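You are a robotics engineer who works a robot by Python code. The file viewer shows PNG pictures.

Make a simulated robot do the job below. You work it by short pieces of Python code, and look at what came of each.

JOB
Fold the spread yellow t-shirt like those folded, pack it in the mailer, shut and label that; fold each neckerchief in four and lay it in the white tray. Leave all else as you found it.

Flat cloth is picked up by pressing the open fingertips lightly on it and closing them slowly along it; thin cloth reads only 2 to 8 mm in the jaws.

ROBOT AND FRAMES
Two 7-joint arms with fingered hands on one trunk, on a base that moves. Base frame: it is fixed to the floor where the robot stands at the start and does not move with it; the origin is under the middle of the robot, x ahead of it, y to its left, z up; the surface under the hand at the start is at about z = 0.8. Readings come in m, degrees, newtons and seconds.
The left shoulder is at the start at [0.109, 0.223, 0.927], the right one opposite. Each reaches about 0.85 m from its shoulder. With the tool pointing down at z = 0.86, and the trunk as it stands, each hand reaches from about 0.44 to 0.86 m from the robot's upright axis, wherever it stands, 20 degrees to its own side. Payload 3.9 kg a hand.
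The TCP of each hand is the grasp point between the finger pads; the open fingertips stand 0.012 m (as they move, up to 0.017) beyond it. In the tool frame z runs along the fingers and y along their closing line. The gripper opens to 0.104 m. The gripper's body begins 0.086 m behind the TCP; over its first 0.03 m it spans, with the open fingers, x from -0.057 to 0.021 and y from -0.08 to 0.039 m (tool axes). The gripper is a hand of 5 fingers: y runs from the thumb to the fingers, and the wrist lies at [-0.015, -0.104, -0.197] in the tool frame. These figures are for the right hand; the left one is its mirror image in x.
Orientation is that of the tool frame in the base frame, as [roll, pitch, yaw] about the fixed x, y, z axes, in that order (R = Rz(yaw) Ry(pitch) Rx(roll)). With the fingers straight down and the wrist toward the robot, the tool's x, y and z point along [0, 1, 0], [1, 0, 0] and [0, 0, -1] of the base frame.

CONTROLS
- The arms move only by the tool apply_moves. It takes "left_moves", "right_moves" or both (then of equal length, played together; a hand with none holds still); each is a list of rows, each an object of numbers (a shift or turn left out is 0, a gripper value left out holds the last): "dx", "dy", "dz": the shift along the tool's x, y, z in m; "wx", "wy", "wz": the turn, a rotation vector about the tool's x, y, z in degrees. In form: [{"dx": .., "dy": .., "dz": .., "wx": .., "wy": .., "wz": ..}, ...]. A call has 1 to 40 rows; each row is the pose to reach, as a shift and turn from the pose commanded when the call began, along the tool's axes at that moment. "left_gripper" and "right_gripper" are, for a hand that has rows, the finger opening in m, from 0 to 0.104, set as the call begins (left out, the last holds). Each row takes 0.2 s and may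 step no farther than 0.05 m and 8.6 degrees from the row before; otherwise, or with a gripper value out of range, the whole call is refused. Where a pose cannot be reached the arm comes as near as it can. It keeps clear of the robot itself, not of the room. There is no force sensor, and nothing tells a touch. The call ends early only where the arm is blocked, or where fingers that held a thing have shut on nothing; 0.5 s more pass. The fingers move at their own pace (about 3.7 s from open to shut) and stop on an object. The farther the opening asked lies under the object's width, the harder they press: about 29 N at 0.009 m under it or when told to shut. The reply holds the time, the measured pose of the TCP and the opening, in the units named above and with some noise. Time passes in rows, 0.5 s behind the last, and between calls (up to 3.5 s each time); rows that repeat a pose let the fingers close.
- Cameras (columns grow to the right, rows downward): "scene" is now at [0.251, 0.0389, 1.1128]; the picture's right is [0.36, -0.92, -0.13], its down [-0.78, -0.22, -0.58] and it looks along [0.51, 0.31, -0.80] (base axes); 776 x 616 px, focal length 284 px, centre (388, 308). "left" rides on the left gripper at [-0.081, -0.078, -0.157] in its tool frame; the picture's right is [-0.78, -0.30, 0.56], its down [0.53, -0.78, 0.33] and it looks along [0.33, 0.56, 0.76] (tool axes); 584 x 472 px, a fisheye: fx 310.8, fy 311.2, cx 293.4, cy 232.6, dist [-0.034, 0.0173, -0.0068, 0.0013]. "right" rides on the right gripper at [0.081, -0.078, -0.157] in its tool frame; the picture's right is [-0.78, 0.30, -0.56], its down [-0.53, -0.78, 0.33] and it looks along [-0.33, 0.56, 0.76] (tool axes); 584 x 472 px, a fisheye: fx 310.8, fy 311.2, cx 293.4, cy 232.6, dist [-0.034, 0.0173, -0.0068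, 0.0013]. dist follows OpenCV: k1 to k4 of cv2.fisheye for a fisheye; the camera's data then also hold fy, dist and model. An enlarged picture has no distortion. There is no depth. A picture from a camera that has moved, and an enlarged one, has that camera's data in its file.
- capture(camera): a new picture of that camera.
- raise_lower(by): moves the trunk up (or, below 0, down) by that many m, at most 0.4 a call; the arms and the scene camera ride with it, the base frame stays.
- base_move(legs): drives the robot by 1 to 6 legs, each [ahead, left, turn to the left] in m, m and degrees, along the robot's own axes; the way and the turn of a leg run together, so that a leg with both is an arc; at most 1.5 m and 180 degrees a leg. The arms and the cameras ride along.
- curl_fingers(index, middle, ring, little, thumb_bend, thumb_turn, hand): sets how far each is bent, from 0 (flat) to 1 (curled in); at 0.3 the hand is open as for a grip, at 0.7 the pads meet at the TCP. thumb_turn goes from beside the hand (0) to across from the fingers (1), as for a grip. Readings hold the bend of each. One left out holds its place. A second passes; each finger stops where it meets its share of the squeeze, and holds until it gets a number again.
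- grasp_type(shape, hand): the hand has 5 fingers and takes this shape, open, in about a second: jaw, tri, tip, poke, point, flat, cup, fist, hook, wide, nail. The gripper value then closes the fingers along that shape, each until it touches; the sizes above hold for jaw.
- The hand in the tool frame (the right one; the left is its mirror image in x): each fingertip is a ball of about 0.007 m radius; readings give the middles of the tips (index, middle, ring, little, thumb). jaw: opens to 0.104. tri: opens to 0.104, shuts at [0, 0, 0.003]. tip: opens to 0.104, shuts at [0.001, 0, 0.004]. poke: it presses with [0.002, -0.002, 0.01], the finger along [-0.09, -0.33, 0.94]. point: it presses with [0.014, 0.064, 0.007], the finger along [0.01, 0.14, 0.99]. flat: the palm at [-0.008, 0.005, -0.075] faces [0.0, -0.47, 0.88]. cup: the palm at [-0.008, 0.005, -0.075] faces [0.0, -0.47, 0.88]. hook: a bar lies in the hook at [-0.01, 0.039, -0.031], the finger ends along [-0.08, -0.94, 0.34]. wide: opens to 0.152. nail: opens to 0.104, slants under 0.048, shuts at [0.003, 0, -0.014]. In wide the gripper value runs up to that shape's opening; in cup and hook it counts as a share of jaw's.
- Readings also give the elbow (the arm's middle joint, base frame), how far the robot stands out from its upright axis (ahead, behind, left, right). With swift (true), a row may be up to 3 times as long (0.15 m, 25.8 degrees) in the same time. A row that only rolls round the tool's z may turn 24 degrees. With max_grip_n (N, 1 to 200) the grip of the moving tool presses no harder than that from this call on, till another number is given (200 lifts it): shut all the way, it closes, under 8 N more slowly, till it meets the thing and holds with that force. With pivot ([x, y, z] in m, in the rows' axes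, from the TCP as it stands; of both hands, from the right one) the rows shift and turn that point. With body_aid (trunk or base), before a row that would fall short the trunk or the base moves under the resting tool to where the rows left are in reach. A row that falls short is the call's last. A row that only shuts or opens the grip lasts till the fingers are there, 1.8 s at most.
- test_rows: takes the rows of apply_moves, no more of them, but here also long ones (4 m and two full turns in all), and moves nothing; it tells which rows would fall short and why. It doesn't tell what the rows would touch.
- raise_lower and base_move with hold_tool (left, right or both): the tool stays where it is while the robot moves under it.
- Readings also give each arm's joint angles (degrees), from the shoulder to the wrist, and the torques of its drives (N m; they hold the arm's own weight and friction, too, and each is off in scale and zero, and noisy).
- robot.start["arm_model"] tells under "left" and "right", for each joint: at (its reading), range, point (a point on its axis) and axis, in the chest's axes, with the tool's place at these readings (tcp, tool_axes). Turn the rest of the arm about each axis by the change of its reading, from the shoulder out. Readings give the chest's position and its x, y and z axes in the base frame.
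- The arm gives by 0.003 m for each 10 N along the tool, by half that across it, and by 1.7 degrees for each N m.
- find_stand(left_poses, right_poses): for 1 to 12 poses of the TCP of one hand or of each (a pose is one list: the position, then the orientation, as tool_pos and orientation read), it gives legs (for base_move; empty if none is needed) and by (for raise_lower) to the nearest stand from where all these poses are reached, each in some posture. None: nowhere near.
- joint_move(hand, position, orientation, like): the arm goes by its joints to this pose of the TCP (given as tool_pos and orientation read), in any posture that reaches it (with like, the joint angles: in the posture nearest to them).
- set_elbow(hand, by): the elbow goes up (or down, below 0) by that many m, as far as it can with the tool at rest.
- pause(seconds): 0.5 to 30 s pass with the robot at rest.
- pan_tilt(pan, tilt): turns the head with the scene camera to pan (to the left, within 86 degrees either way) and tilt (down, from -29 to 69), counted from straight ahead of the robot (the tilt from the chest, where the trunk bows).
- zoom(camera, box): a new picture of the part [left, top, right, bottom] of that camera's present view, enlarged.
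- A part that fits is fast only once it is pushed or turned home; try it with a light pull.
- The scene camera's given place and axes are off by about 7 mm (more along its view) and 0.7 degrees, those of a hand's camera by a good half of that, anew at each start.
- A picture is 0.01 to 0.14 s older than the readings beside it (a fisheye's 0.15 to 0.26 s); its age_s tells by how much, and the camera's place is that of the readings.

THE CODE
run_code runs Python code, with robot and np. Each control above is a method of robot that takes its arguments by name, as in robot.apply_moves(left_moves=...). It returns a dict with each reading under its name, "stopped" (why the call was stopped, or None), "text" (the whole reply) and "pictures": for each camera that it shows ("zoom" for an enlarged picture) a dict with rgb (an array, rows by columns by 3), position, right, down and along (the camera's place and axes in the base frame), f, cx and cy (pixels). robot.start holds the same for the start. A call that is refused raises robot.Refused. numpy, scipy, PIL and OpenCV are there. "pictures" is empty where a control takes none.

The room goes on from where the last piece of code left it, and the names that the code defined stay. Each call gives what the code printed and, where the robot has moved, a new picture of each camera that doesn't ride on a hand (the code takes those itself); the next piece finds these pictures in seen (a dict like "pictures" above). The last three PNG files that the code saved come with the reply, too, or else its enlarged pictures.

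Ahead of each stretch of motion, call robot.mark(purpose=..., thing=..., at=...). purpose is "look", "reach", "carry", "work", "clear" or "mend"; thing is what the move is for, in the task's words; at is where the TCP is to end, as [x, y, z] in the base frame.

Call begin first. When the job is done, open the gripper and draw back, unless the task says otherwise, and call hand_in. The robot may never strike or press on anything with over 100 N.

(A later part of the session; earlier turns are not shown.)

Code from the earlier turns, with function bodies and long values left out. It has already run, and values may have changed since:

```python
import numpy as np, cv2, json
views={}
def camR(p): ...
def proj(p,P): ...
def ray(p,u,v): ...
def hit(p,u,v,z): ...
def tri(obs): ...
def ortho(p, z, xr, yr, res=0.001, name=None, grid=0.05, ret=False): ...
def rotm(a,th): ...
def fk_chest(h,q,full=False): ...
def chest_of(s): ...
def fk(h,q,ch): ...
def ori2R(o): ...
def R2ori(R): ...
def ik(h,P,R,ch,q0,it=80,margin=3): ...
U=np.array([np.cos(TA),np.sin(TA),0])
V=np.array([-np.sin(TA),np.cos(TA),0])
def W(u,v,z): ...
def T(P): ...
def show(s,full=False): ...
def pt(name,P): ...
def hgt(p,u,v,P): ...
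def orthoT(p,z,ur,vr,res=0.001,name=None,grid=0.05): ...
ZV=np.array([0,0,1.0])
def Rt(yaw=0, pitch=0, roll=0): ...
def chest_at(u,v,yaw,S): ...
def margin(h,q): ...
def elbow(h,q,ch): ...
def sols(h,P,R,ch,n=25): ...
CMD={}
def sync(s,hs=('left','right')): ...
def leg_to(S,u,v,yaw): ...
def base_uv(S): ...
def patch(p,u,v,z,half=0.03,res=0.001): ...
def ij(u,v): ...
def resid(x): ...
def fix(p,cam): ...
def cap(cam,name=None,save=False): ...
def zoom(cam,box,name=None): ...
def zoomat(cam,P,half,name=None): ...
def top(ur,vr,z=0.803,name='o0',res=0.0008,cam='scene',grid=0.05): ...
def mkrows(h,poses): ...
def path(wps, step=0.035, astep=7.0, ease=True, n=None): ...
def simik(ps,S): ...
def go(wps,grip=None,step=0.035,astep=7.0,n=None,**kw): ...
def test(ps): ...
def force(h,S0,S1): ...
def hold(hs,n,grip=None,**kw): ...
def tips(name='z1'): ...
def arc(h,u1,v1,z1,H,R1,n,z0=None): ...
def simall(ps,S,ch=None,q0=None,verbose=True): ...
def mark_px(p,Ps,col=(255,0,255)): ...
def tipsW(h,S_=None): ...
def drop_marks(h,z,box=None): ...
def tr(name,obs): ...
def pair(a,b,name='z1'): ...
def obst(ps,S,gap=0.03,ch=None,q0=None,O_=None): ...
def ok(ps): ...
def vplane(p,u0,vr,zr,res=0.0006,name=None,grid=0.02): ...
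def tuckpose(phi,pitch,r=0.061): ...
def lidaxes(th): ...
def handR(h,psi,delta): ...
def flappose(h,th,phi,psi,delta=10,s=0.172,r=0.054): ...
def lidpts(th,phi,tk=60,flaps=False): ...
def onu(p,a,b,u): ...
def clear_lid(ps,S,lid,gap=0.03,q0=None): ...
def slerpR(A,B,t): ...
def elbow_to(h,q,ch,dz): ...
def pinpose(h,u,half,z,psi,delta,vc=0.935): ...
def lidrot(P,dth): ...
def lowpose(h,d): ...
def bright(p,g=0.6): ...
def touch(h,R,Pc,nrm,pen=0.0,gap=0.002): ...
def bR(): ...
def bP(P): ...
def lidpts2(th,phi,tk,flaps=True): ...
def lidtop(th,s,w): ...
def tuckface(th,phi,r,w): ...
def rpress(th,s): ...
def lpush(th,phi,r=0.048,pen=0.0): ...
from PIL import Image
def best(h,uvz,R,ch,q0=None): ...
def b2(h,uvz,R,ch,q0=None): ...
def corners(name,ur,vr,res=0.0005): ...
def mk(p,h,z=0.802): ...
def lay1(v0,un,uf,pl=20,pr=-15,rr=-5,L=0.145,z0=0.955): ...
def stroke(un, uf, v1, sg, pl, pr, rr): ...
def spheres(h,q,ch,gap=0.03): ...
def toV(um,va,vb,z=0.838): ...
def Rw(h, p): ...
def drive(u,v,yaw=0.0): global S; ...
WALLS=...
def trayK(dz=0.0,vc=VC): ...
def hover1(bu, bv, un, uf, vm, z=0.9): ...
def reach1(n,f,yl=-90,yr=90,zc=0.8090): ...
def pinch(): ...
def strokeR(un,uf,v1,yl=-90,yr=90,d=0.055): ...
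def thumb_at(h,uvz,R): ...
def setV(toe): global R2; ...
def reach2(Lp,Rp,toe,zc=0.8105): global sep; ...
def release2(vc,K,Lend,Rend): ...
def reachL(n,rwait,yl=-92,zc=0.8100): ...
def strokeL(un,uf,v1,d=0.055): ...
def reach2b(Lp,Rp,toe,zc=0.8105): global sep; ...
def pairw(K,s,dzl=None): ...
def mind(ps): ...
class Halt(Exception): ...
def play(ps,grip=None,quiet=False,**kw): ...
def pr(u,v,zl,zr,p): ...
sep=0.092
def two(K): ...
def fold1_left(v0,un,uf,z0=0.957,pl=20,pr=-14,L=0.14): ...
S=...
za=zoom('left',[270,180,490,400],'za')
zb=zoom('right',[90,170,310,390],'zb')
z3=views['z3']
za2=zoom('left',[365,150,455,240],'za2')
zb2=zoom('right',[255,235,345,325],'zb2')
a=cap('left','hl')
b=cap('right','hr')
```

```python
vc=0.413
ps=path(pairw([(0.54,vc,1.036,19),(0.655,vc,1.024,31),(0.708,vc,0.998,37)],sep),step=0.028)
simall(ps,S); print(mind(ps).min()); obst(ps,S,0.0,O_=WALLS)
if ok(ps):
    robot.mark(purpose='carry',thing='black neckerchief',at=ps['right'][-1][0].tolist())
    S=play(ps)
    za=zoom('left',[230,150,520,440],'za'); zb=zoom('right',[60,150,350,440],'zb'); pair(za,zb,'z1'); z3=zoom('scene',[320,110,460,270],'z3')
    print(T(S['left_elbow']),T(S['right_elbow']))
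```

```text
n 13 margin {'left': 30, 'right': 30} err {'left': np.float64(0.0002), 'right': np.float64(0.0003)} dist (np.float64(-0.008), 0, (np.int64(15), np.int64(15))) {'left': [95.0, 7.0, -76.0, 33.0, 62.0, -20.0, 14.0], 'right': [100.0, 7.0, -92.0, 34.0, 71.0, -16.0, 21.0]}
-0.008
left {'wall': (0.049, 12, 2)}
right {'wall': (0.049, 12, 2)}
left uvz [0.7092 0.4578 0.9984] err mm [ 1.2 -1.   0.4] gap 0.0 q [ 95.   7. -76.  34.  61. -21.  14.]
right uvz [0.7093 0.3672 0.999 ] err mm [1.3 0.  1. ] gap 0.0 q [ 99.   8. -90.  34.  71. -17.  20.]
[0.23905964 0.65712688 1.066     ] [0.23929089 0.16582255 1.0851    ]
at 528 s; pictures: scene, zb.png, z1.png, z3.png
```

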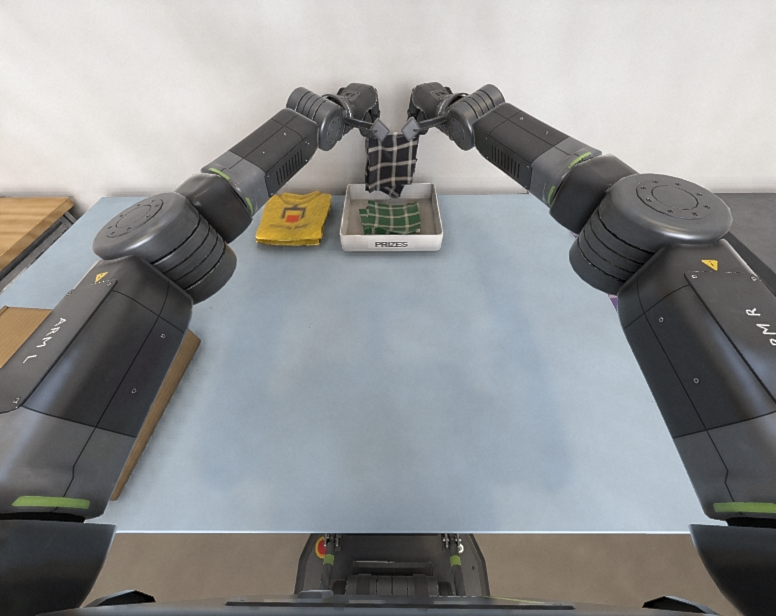

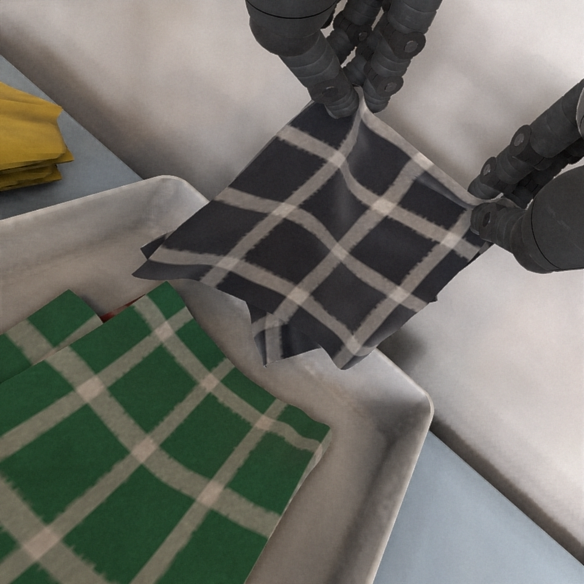

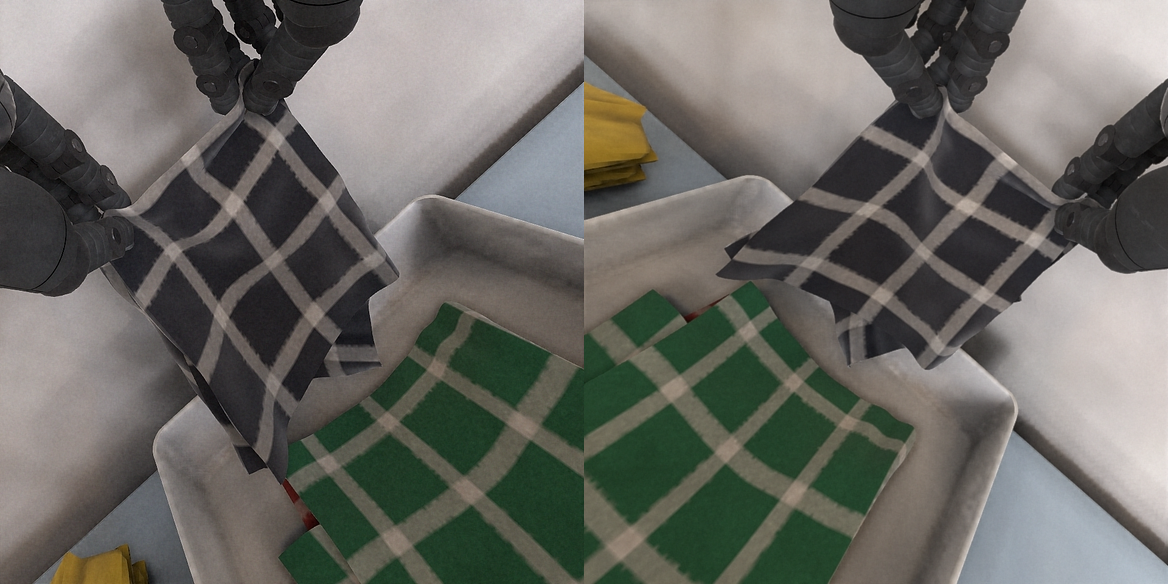

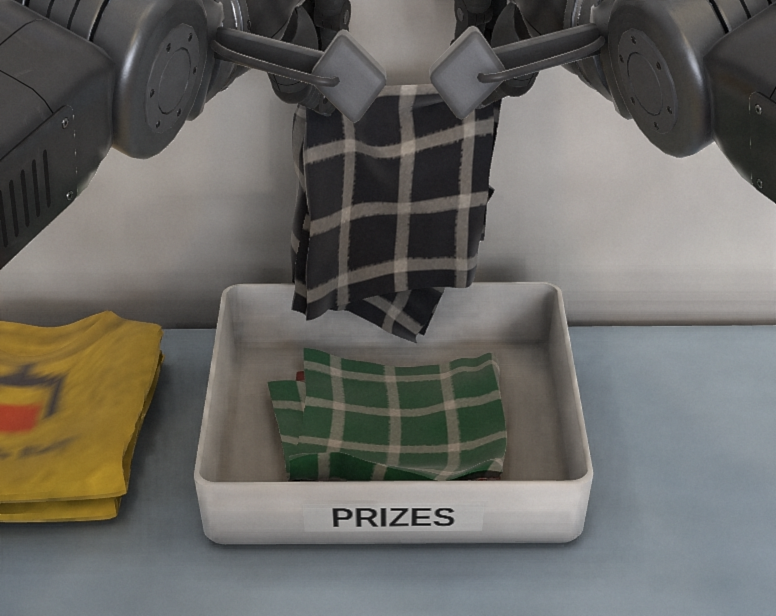

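```python
tr('near-left',[(za,283,484),(zb,132,276),(z3,307,320)])
tr('far-left',[(za,247,474),(zb,141,250),(z3,292,309)])
tr('top right',[(za,398,277),(zb,343,369),(z3,470,288)])
tr('inner',[(za,380,365),(zb,266,366),(z3,417,342)])
tr('green far-left',[(za,288,437),(zb,168,281),(z3,304,348)])
tr('green far-right',[(za,445,303),(zb,329,428),(z3,497,354)])
```

```text
near-left [0.6632 0.4736 0.8716] [0.0008 0.0008 0.0006]
far-left [0.6753 0.4845 0.8719] [0.0011 0.0011 0.0005]
top right [0.6967 0.3677 0.8739] [0.0013 0.001  0.0007]
inner [0.7028 0.4016 0.8305] [0.0015 0.0014 0.0002]
green far-left [0.7074 0.4756 0.825 ] [0.0095 0.0038 0.0059]
green far-right [0.7166 0.3453 0.8113] [0.0008 0.0014 0.0022]
at 528 s; pictures: none, as the robot has not moved
```

```python
def tilted(u,v,z,p,th,fl=0.3,adv=0.0,out=0.0):
    w=pairw([(u,v,z,p)],sep); (PL,RL),(PR,RR)=w['left'][0],w['right'][0]
    Q=rotm(U,np.radians(th)); QL=rotm(U,np.radians(th*fl))
    R=Q@RR; P=PL+Q@(PR-PL-out*V)+adv*R[:,2]
    return (PL,QL@RL),(P,R)
K=[tilted(0.60,vc,1.04,25,0),tilted(0.49,vc,1.05,13,18),tilted(0.44,vc,1.05,7,52)]
for l,r in K: print(np.round(T(l[0]),3),np.round(T(r[0]),3),np.round([r[1][:,2]@U,r[1][:,2]@V,r[1][2,2]],2))
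ps=path({'left':[k[0] for k in K],'right':[k[1] for k in K]},step=0.028,astep=6)
q=simall(ps,S); print(mind(ps)); obst(ps,S,0.0,O_=WALLS); print(ok(ps))
```

```text
[0.6   0.459 1.04 ] [0.6   0.367 1.04 ] [ 0.42  0.2  -0.89]
[0.49  0.459 1.05 ] [0.49  0.372 1.022] [ 0.22  0.49 -0.85]
[0.44  0.459 1.05 ] [0.44  0.402 0.978] [ 0.12  0.89 -0.44]
n 15 margin {'left': 32, 'right': 34} err {'left': np.float64(0.0002), 'right': np.float64(0.0003)} dist (np.float64(-0.008), 0, (np.int64(15), np.int64(15))) {'left': [110.0, 26.0, -77.0, 93.0, 67.0, -83.0, 47.0], 'right': [76.0, 45.0, -72.0, 106.0, 42.0, -18.0, 91.0]}
[-0.008 -0.007 -0.007 -0.007 -0.005  0.002  0.01   0.019  0.029  0.04
  0.051  0.05   0.051  0.053  0.054]
left {}
right {}
True
at 528 s; pictures: scene
```

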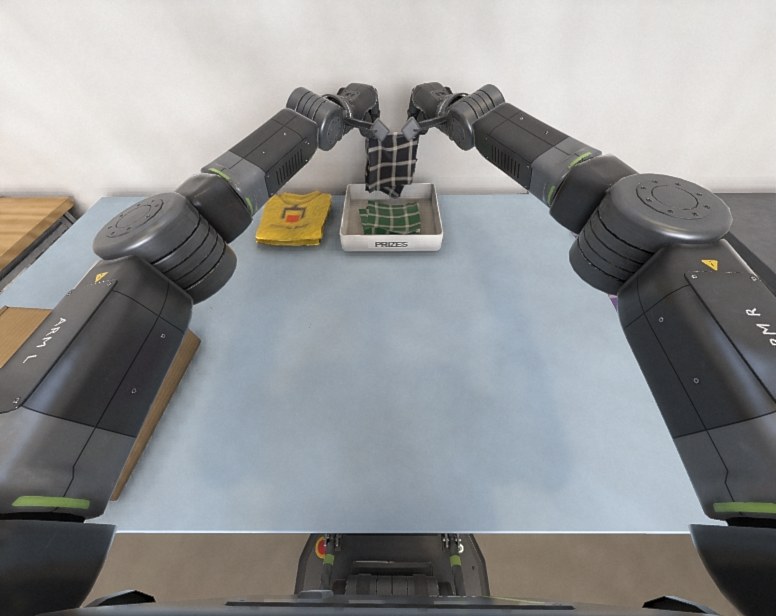

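```python
print(np.round([np.linalg.norm(a[0]-b[0]) for a,b in zip(ps['left'],ps['right'])],4))
robot.mark(purpose='mend',thing='black neckerchief',at=ps['right'][-1][0].tolist())
S=play(ps)
za=zoom('left',[200,150,520,470],'za'); zb=zoom('right',[60,150,380,470],'zb'); pair(za,zb,'z1'); z3=zoom('scene',[300,130,480,300],'z3')
print(T(S['left_elbow']),T(S['right_elbow']))
```

```text
[0.0916 0.0916 0.0916 0.0916 0.0915 0.0913 0.0912 0.0914 0.0915 0.091
 0.0901 0.0894 0.0894 0.0906 0.0915]
left uvz [0.4404 0.4586 1.0497] err mm [ 0.4 -0.2 -0.3] gap 0.0 q [110.  25. -77.  93.  67. -83.  47.]
right uvz [0.4399 0.4009 0.9784] err mm [-0.1 -1.5  0.5] gap 0.0 q [ 76.  45. -71. 106.  44. -18.  89.]
[0.20871244 0.75966004 1.144     ] [ 0.140938   -0.02788782  0.988     ]
at 534 s; pictures: scene, zb.png, z1.png, z3.png
```

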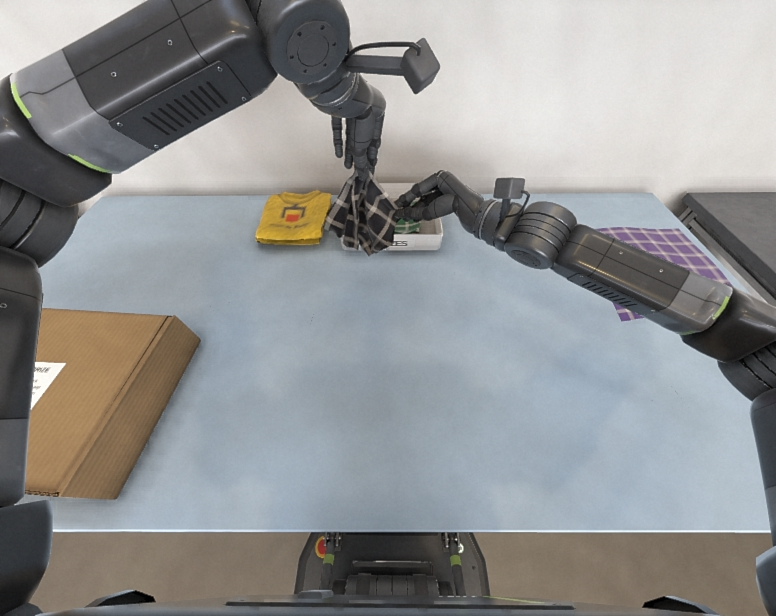

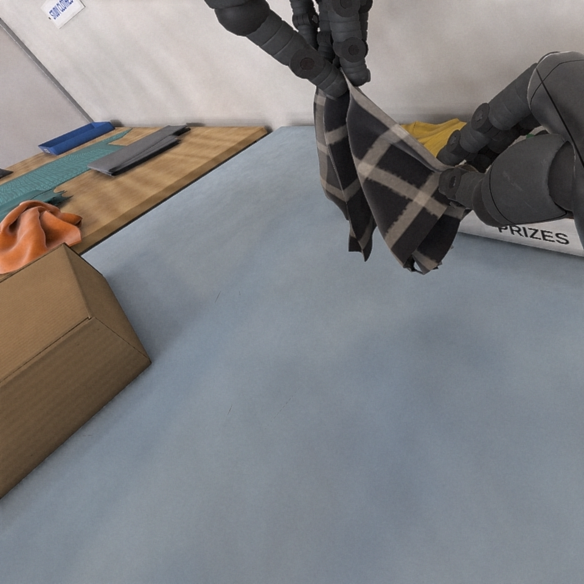

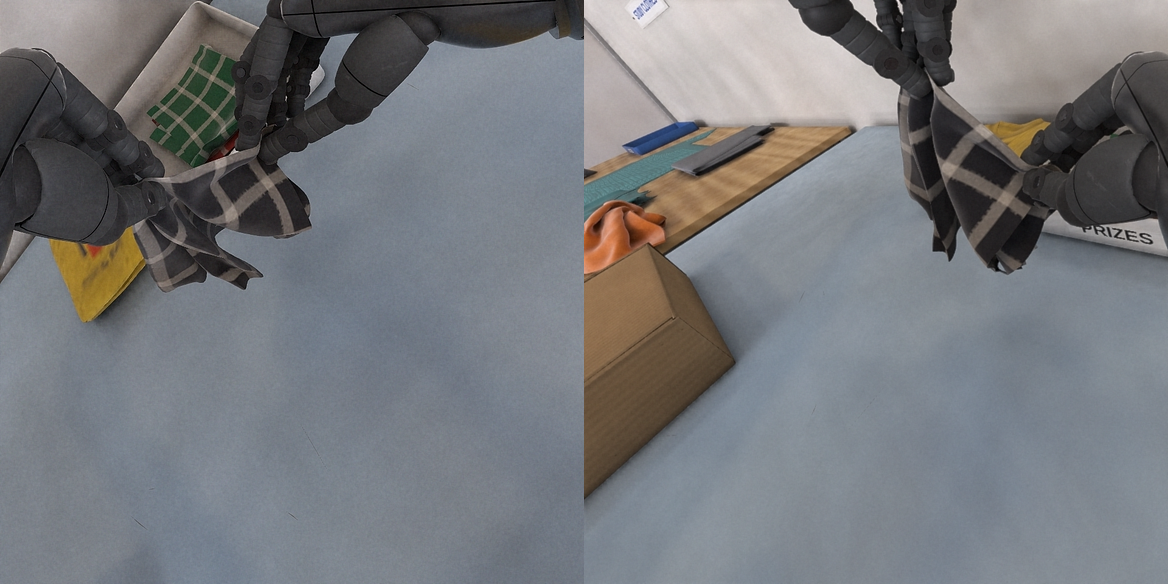

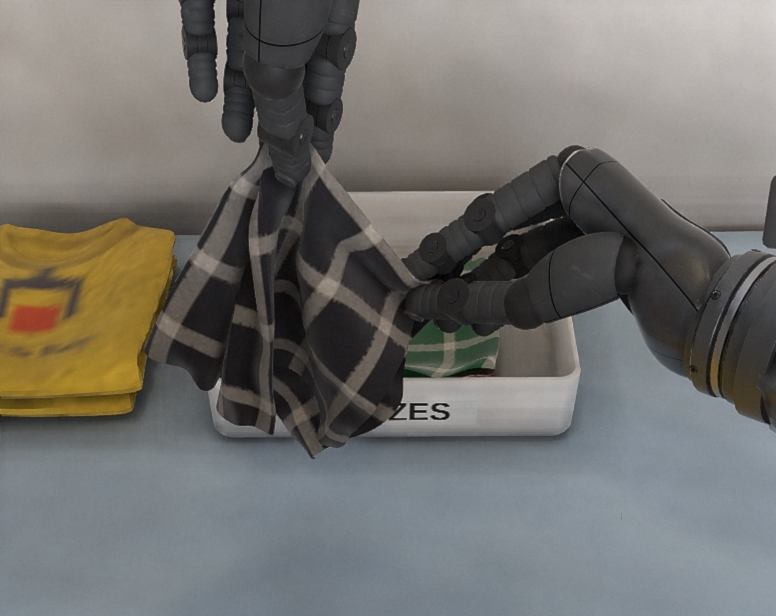

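```python
def bright(n,g=0.6):
    im=np.array(Image.open(n+'.png')).astype(float); Image.fromarray((255*(im/255)**g).astype(np.uint8)).save(n+'.png')
za=zoom('left',[265,205,395,335],'za'); zb=zoom('right',[215,195,345,325],'zb'); z3=zoom('scene',[315,160,425,265],'z3')
for n in ('za','zb','z3'): bright(n)
```

```text
at 534 s; pictures: za.png, zb.png, z3.png
```

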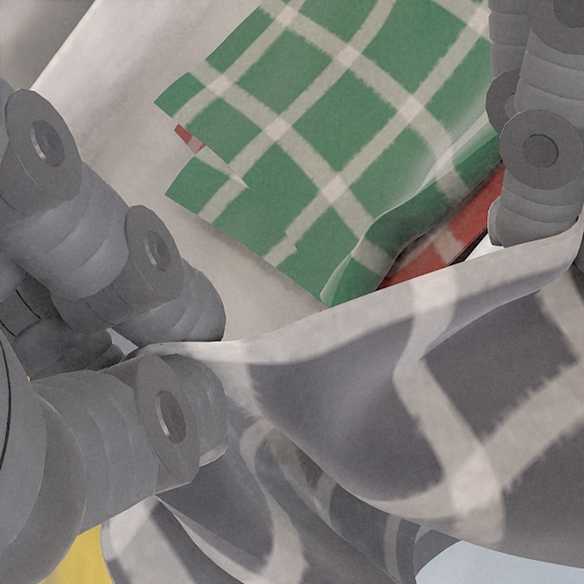

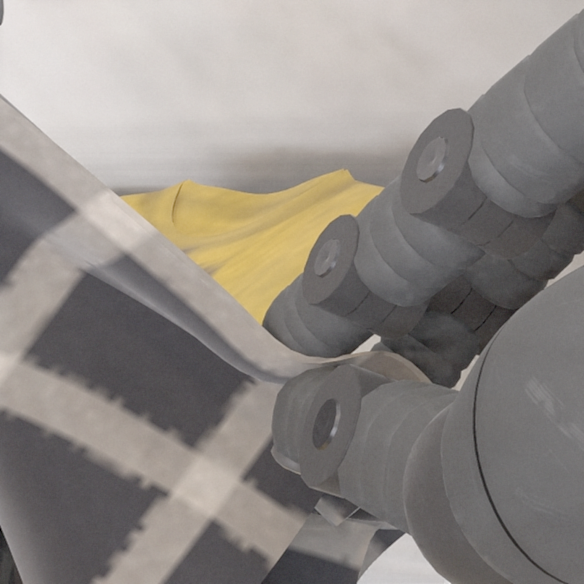

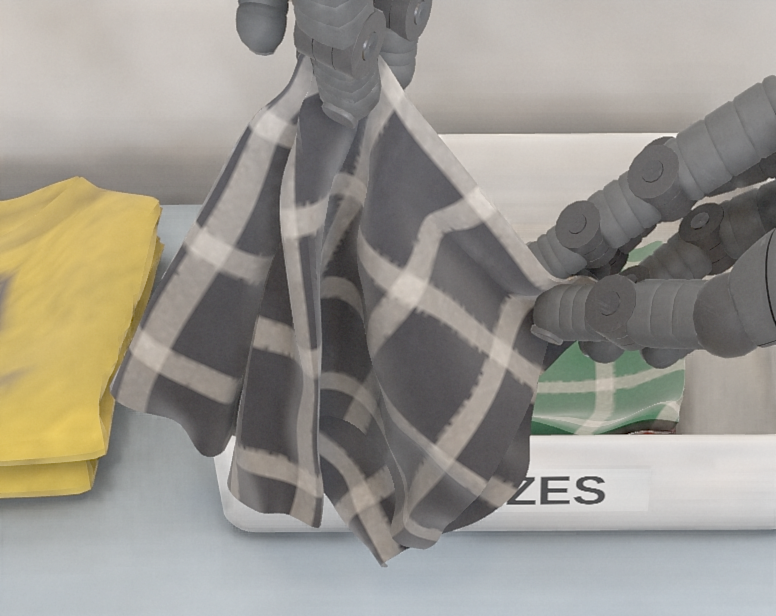

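```python
za=zoom('left',[310,215,400,305],'za'); zb=zoom('right',[240,235,330,325],'zb'); za1=zoom('left',[270,245,370,345],'za1')
for n in ('za','zb','za1'): bright(n)
```

```text
at 534 s; pictures: za.png, zb.png, za1.png
```

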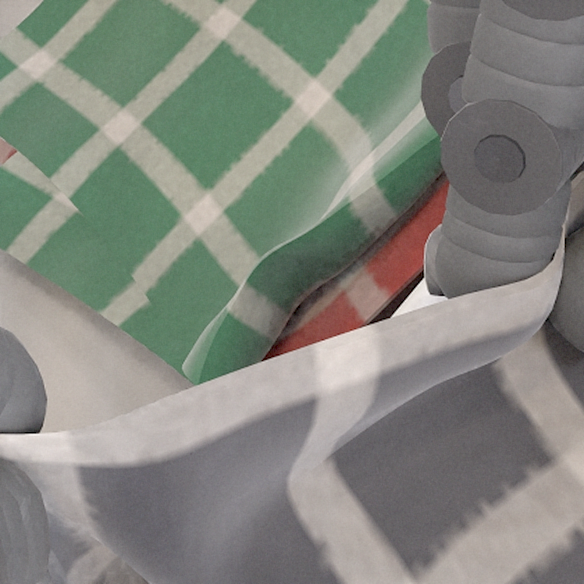

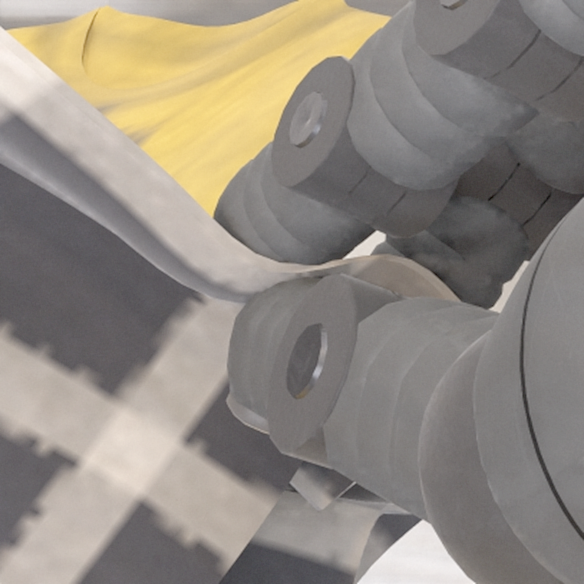

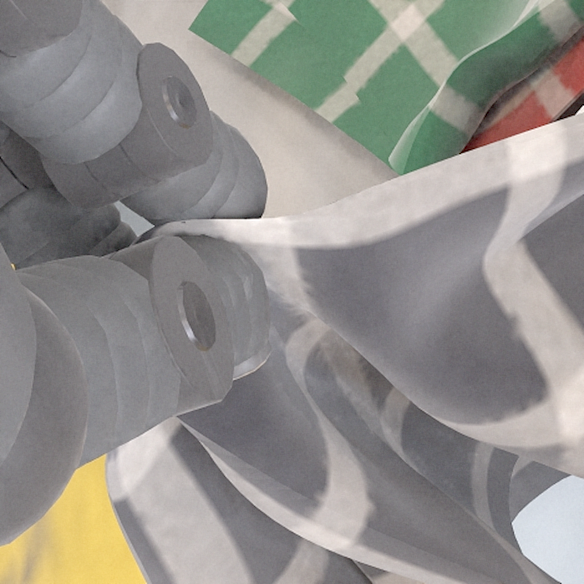

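```python
def raysphere(p,x,y,C,r):
    d=ray(p,x,y); o=np.asarray(p['position'])-C; b=o@d; D=b*b-(o@o-r*r)
    if D<0: return None
    return [np.round(T(np.asarray(p['position'])+t*d),4) for t in (-b-np.sqrt(D),-b+np.sqrt(D))]
PL=np.array(S['left_tool_pos']); PR=np.array(S['right_tool_pos']); RR=ori2R(S['right_orientation'])
for r in (0.125,0.132):
    sol=raysphere(zb,325,505,PL,r); print(r,sol)
    for s_ in sol or []:
        P=W(*s_); print('   tool',np.round(RR.T@(P-PR),4),'angle',round(np.degrees(np.arctan2(PL[2]-P[2],(PL-P)@V)),1))
print(T(np.asarray(zb['position'])), np.round(T(tipsW('right')),4))
```

```text
0.125 [array([0.3789, 0.3548, 1.0168]), array([0.4556, 0.4302, 0.9289])]
   tool [ 0.0305 -0.046  -0.0654] angle 17.6
   tool [-0.0329 -0.0009  0.0497] angle 76.8
0.132 [array([0.3723, 0.3484, 1.0244]), array([0.4622, 0.4366, 0.9214])]
   tool [ 0.0361 -0.0499 -0.0752] angle 12.9
   tool [-0.0384  0.003   0.0595] angle 80.3
[0.31400894 0.29113329 1.09117925] [[0.4445 0.4094 0.9841]
 [0.4507 0.3996 0.9707]
 [0.4487 0.3885 0.9551]
 [0.4528 0.3706 0.9492]
 [0.4342 0.4034 0.9748]]
at 534 s; pictures: none, as the robot has not moved
```

```python
PL0=CMD['left'][0]
def rpose(th,thR,r=0.0915,du=0.0,adv=0.0):
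    R=rotm(U,np.radians(thR))@Rw('right',7)
    d=-V*np.cos(np.radians(th))-ZV*np.sin(np.radians(th))
    return (PL0+np.sqrt(r*r-du*du)*d+du*U+adv*R[:,2],R)
ps=path({'right':[rpose(65,59,du=0.006),rpose(77,66,du=0.011)]},step=0.014,astep=5)
simall(ps,S); obst(ps,S,0.04,O_=WALLS)
tp=np.array(S['right_fingertips']); P,R=ps['right'][-1]; print(np.round(T(P),3),np.round(T(P+tp@R.T),3))
if ok(ps):
    robot.mark(purpose='mend',thing='black neckerchief',at=ps['right'][-1][0].tolist())
    S=play(ps)
    za=zoom('left',[270,200,410,340],'za'); zb=zoom('right',[200,190,350,340],'zb'); z3=zoom('scene',[315,160,425,265],'z3')
    for n in ('za','zb','z3'): bright(n)
    print(T(S['right_elbow']))
```

```text
n 4 margin {'right': 40} err {'right': np.float64(0.0)} dist (np.float64(0.055), 0, (np.int64(0), np.int64(0))) {'right': [60.0, 34.0, -59.0, 99.0, 32.0, -10.0, 94.0]}
right {}
[0.451 0.438 0.961] [[0.456 0.445 0.969]
 [0.462 0.439 0.954]
 [0.46  0.432 0.936]
 [0.464 0.416 0.926]
 [0.445 0.442 0.959]]
right uvz [0.4511 0.4377 0.963 ] err mm [ 0.1 -0.6  1.5] gap 0.0 q [ 60.  35. -59.  99.  34.  -9.  92.]
[0.13875437 0.01893345 0.911     ]
at 536 s; pictures: scene, za.png, zb.png, z3.png
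```

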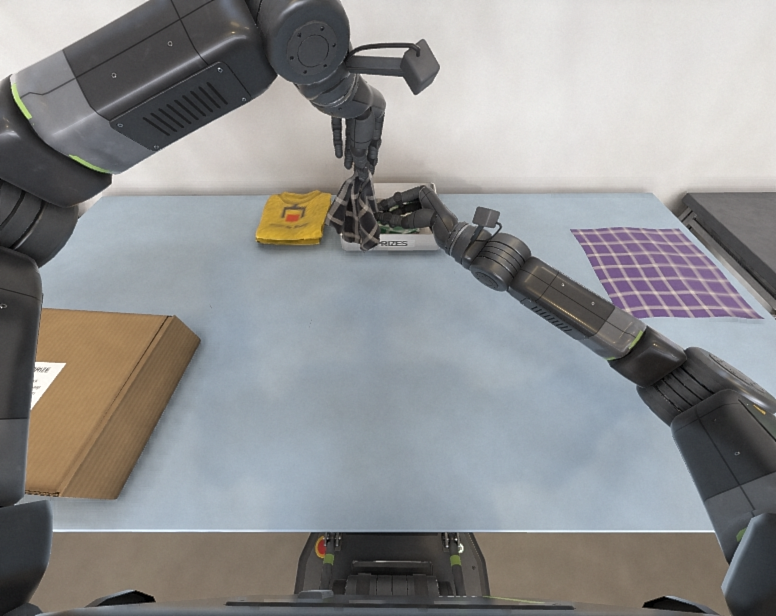

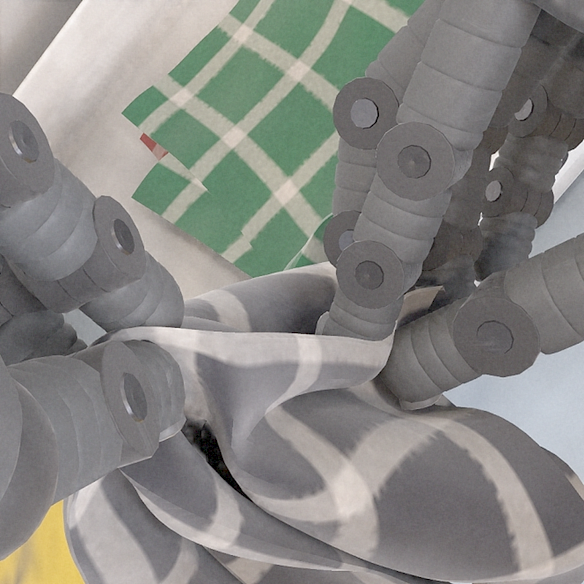

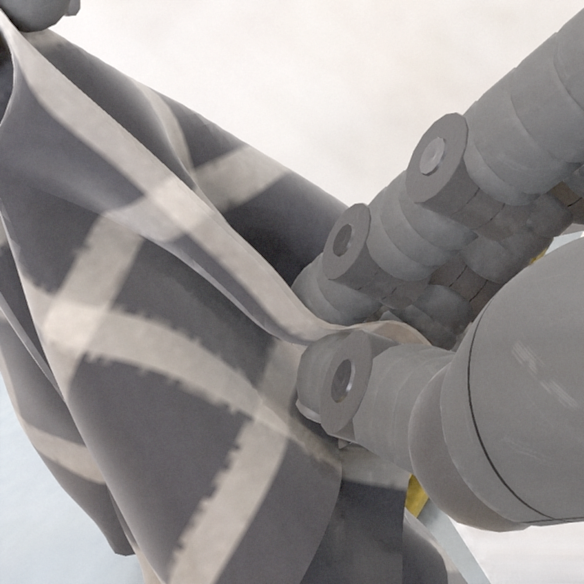

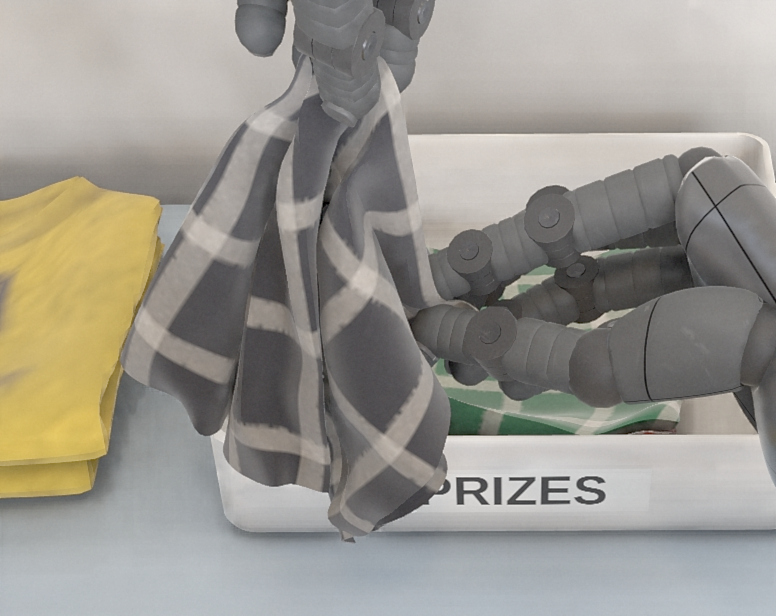

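```python
robot.mark(purpose='mend',thing='black neckerchief',at=CMD['right'][0].tolist())
S=hold(['right'],1,{'right':0.03})
za=zoom('left',[270,200,410,340],'za'); zb=zoom('right',[200,190,350,340],'zb'); z3=zoom('scene',[315,160,425,265],'z3')
for n in ('za','zb','z3'): bright(n)
```

```text
right uvz [0.4507 0.4388 0.9623] err mm [-0.3  0.4  0.8] gap 0.0298 q [ 60.  35. -59.  99.  34. -10.  92.]
at 538 s; pictures: scene, za.png, zb.png, z3.png
```

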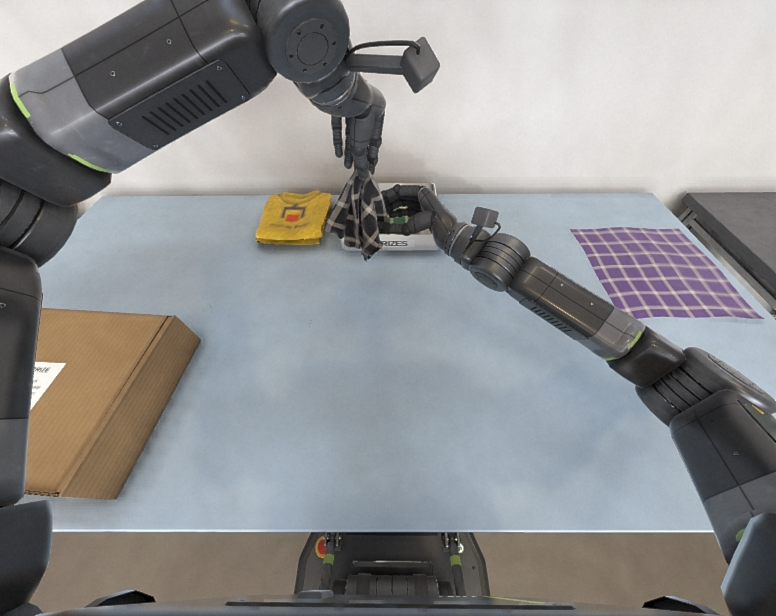

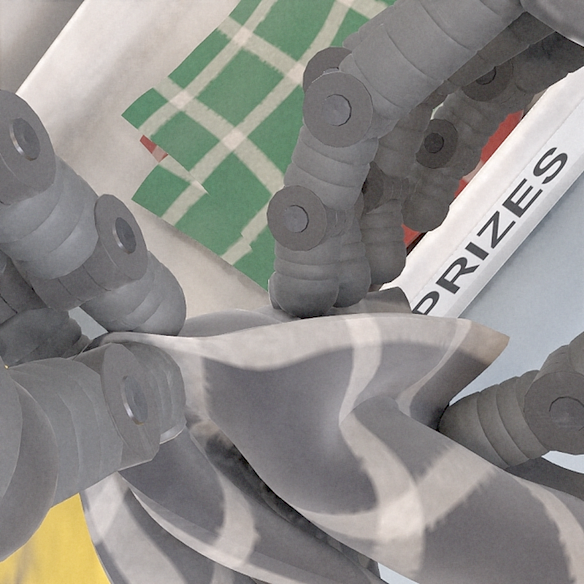

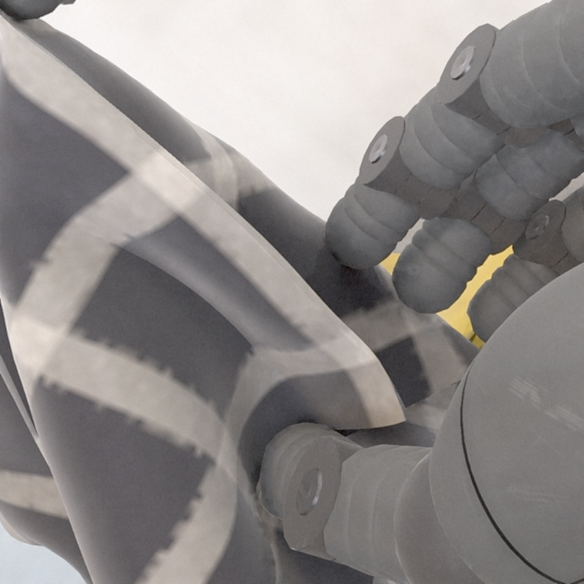

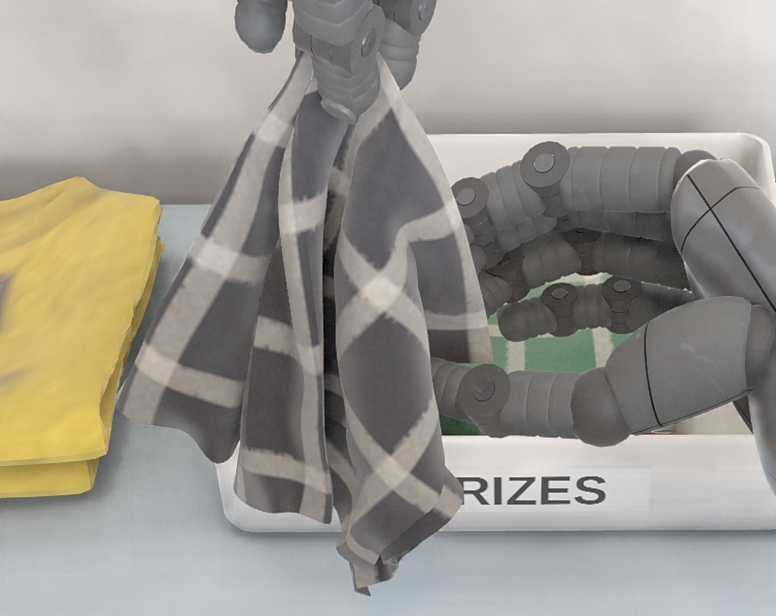

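```python
za2=zoom('left',[335,245,405,315],'za2'); zb2=zoom('right',[265,255,335,325],'zb2'); zb3=zoom('right',[180,230,380,430],'zb3')
for n in ('za2','zb2','zb3'): bright(n)
P=W(*tr('outer end',[(za,507,337),(zb,405,418),(z3,492,362)])); PR=np.array(S['right_tool_pos']); RR=ori2R(S['right_orientation']); print(np.round(RR.T@(P-PR),4), np.linalg.norm(P-PL0))
```

```text
outer end [0.435  0.424  0.9566] [0.     0.0011 0.0011]
[-0.0037 -0.0161 -0.015 ] 0.09975159443155693
at 538 s; pictures: za2.png, zb2.png, zb3.png
```

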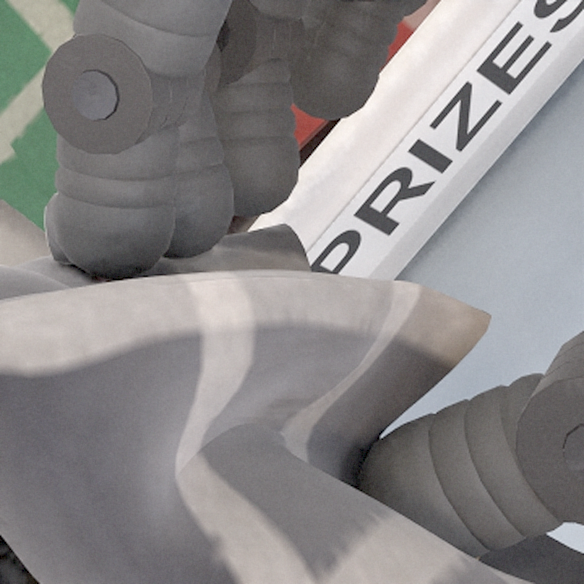

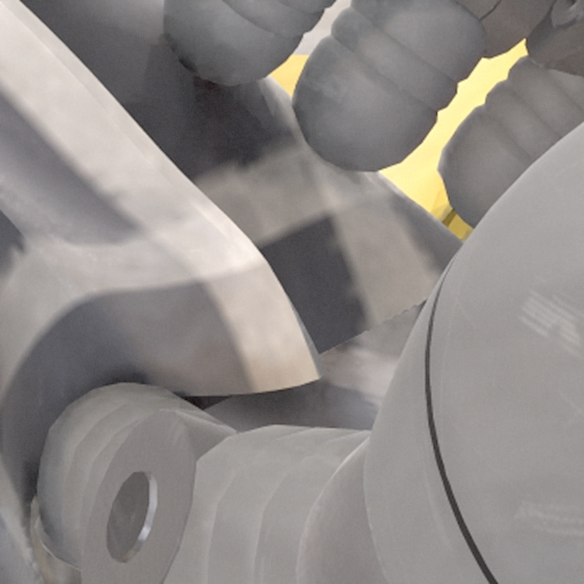

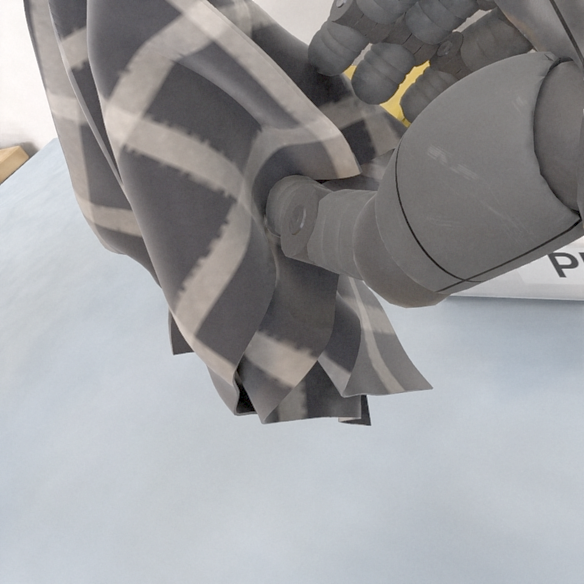

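```python
P0,R0_=CMD['right']
ps={'right':[(P0+R0_@np.array([-0.011,0,-0.004]),R0_),(P0+R0_@np.array([-0.022,0,-0.003]),R0_)]}
robot.mark(purpose='mend',thing='black neckerchief',at=ps['right'][-1][0].tolist())
S=play(ps)
za=zoom('left',[290,200,430,340],'za'); zb=zoom('right',[210,200,360,350],'zb'); z3=zoom('scene',[315,160,425,265],'z3')
for n in ('za','zb','z3'): bright(n)
print(T(S['right_elbow']))
```

```text
right uvz [0.4579 0.4305 0.9425] err mm [0.2 0.4 0.5] gap 0.0298 q [ 60.  35. -61.  96.  35.  -5.  92.]
[0.13633757 0.0162578  0.91      ]
at 539 s; pictures: scene, za.png, zb.png, z3.png
```

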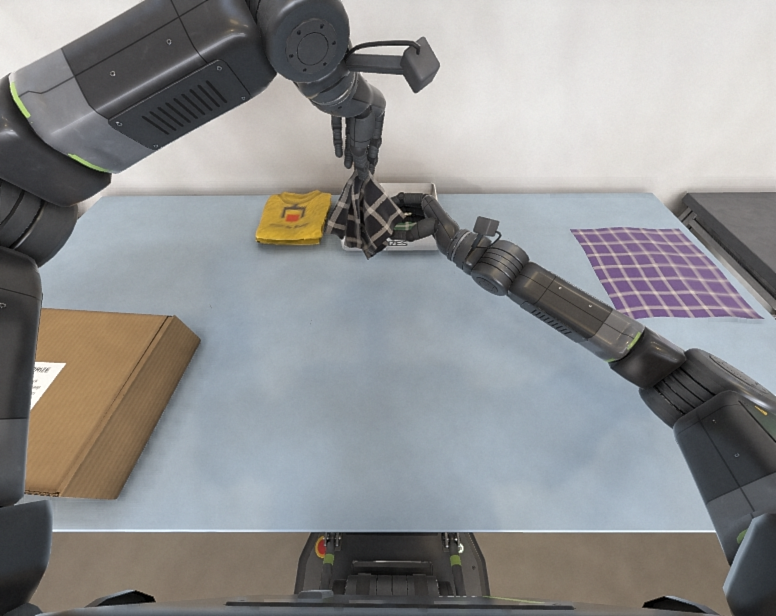

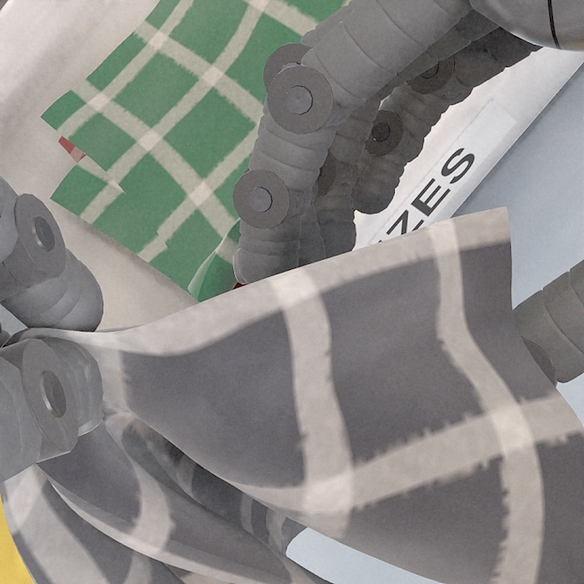

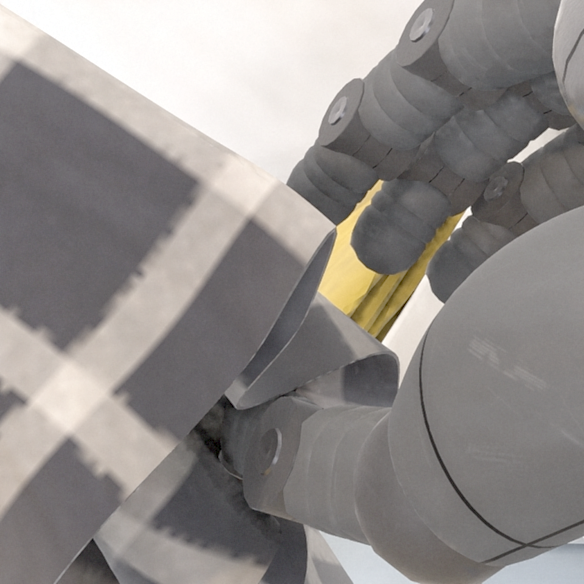

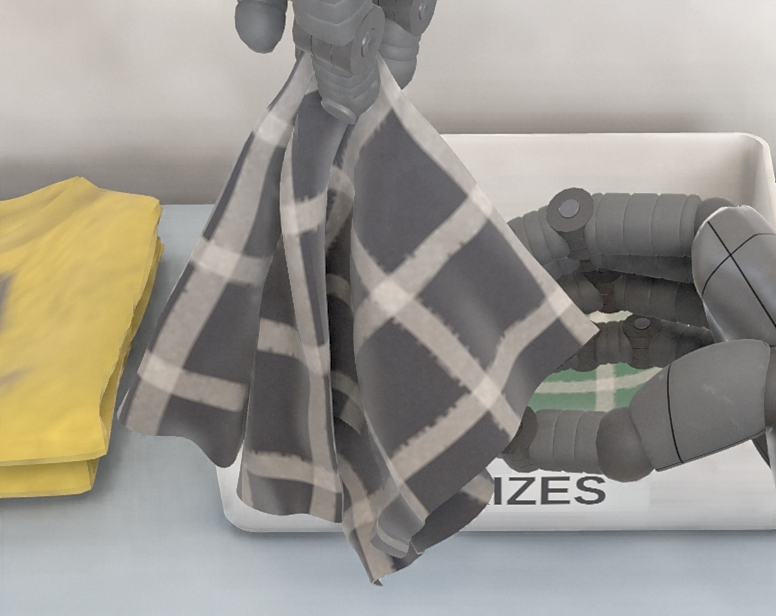

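```python
print(proj(zb,np.array([W(0.459,0.433,0.925)])))
P0,R0_=CMD['right']
R1=rotm(U,np.radians(8))@R0_
ps=path({'right':[(P0+R0_@np.array([-0.018,-0.004,-0.034]),R1)]},step=0.015)
simall(ps,S)
robot.mark(purpose='mend',thing='black neckerchief',at=ps['right'][-1][0].tolist())
S=play(ps)
za=zoom('left',[290,200,450,360],'za'); zb=zoom('right',[180,190,350,360],'zb'); z3=zoom('scene',[315,160,425,265],'z3')
for n in ('za','zb','z3'): bright(n)
print(T(S['right_elbow']))
```

```text
[[365.23662689 377.52281226]]
n 4 margin {'right': 48} err {'right': np.float64(0.0001)} dist (np.float64(0.084), 0, (np.int64(0), np.int64(0))) {'right': [54.0, 38.0, -59.0, 94.0, 36.0, 6.0, 93.0]}
right uvz [0.4556 0.393  0.9317] err mm [ 0.1 -0.   0.4] gap 0.0298 q [ 55.  39. -60.  94.  37.   6.  93.]
[1.13776549e-01 3.83288947e-04 9.00000000e-01]
at 541 s; pictures: scene, za.png, zb.png, z3.png
```

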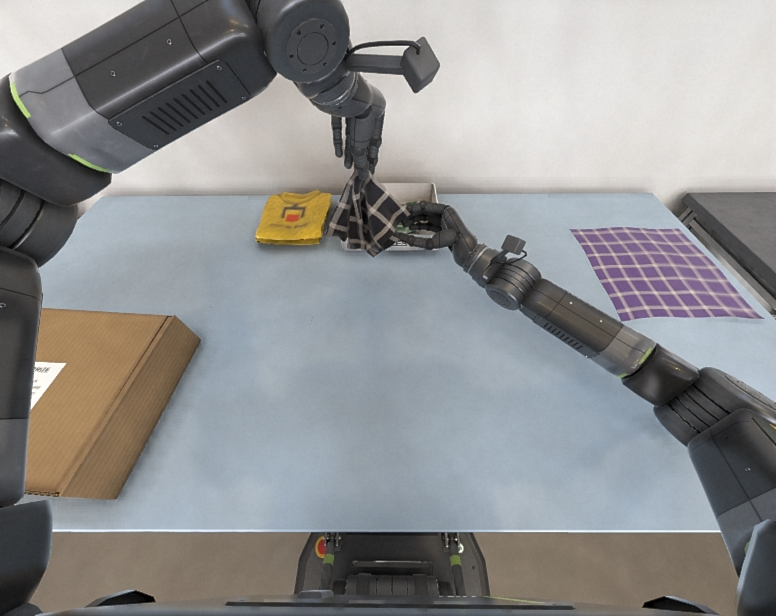

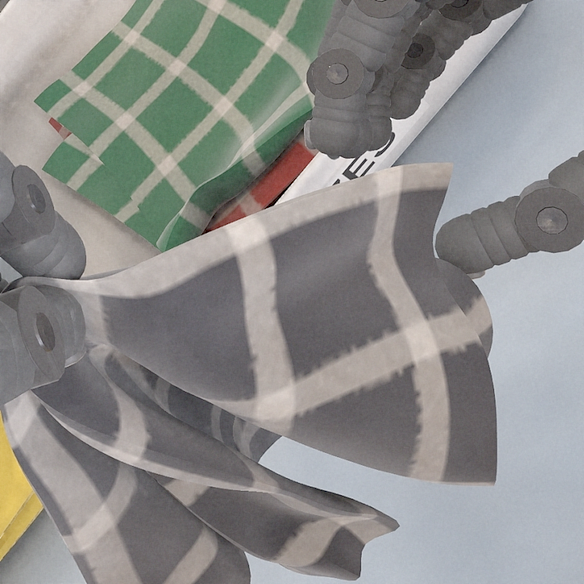

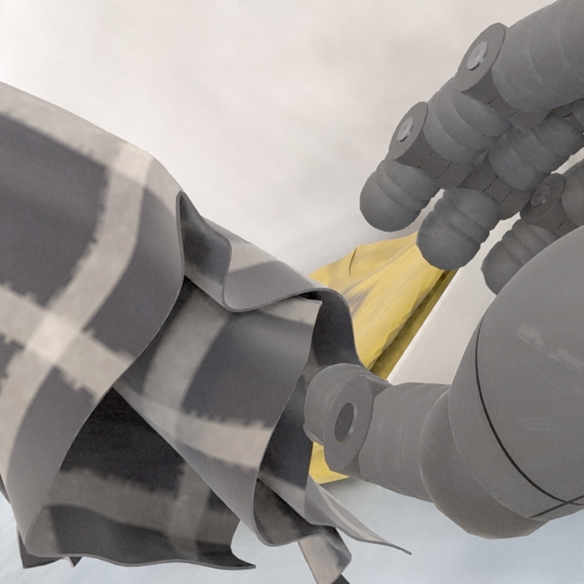

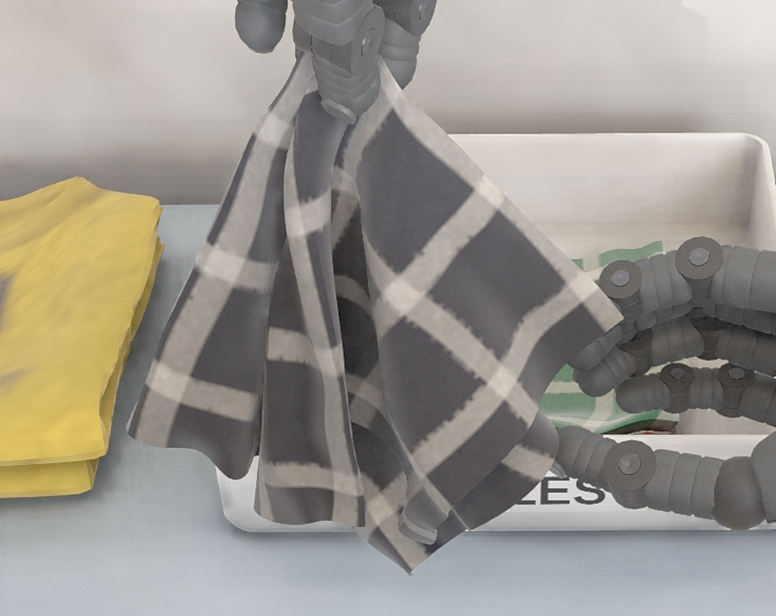

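```python
PR=np.array(S['right_tool_pos']); RR=ori2R(S['right_orientation'])
def rel(n,t):
    P=W(*t); print('   ',n,'tool',np.round(RR.T@(P-PR),4),'r',round(np.linalg.norm(P-PL0),4),'angle',round(np.degrees(np.arctan2(PL0[2]-P[2],(PL0-P)@V)),1))
rel('outer end',tr('outer end',[(za,452,163),(zb,182,195),(z3,623,320)]))
rel('inner stripe',tr('inner stripe at hem',[(za,490,322),(zb,262,447),(z3,548,472)]))
for r in (0.12,0.125,0.132):
    sol=raysphere(zb,318,300,PL0,r); print(r,sol)
    for s_ in sol or []: rel('inner end',s_)
zb2=zoom('right',[215,235,305,325],'zb2'); bright('zb2')
```

```text
outer end [0.4248 0.3857 0.9779] [0.0006 0.0008 0.0005]
    outer end tool [ 0.0525 -0.0133 -0.0142] r 0.1038 angle 44.6
inner stripe at hem [0.4156 0.4078 0.9292] [0.0034 0.0029 0.0013]
    inner stripe tool [ 0.0119 -0.0398  0.0101] r 0.1333 angle 67.1
0.12 None
0.125 [array([0.4368, 0.3894, 0.9461]), array([0.4677, 0.4303, 0.9315])]
    inner end tool [ 0.0191 -0.0127 -0.0068] r 0.125 angle 56.3
    inner end tool [0.     0.008  0.0384] r 0.125 angle 76.5
0.132 [array([0.4232, 0.3714, 0.9525]), array([0.4813, 0.4483, 0.9251])]
    inner end tool [ 0.0275 -0.0218 -0.0267] r 0.132 angle 48.1
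    inner end tool [-0.0084  0.0172  0.0583] r 0.132 angle 85.2
at 541 s; pictures: zb2.png
```

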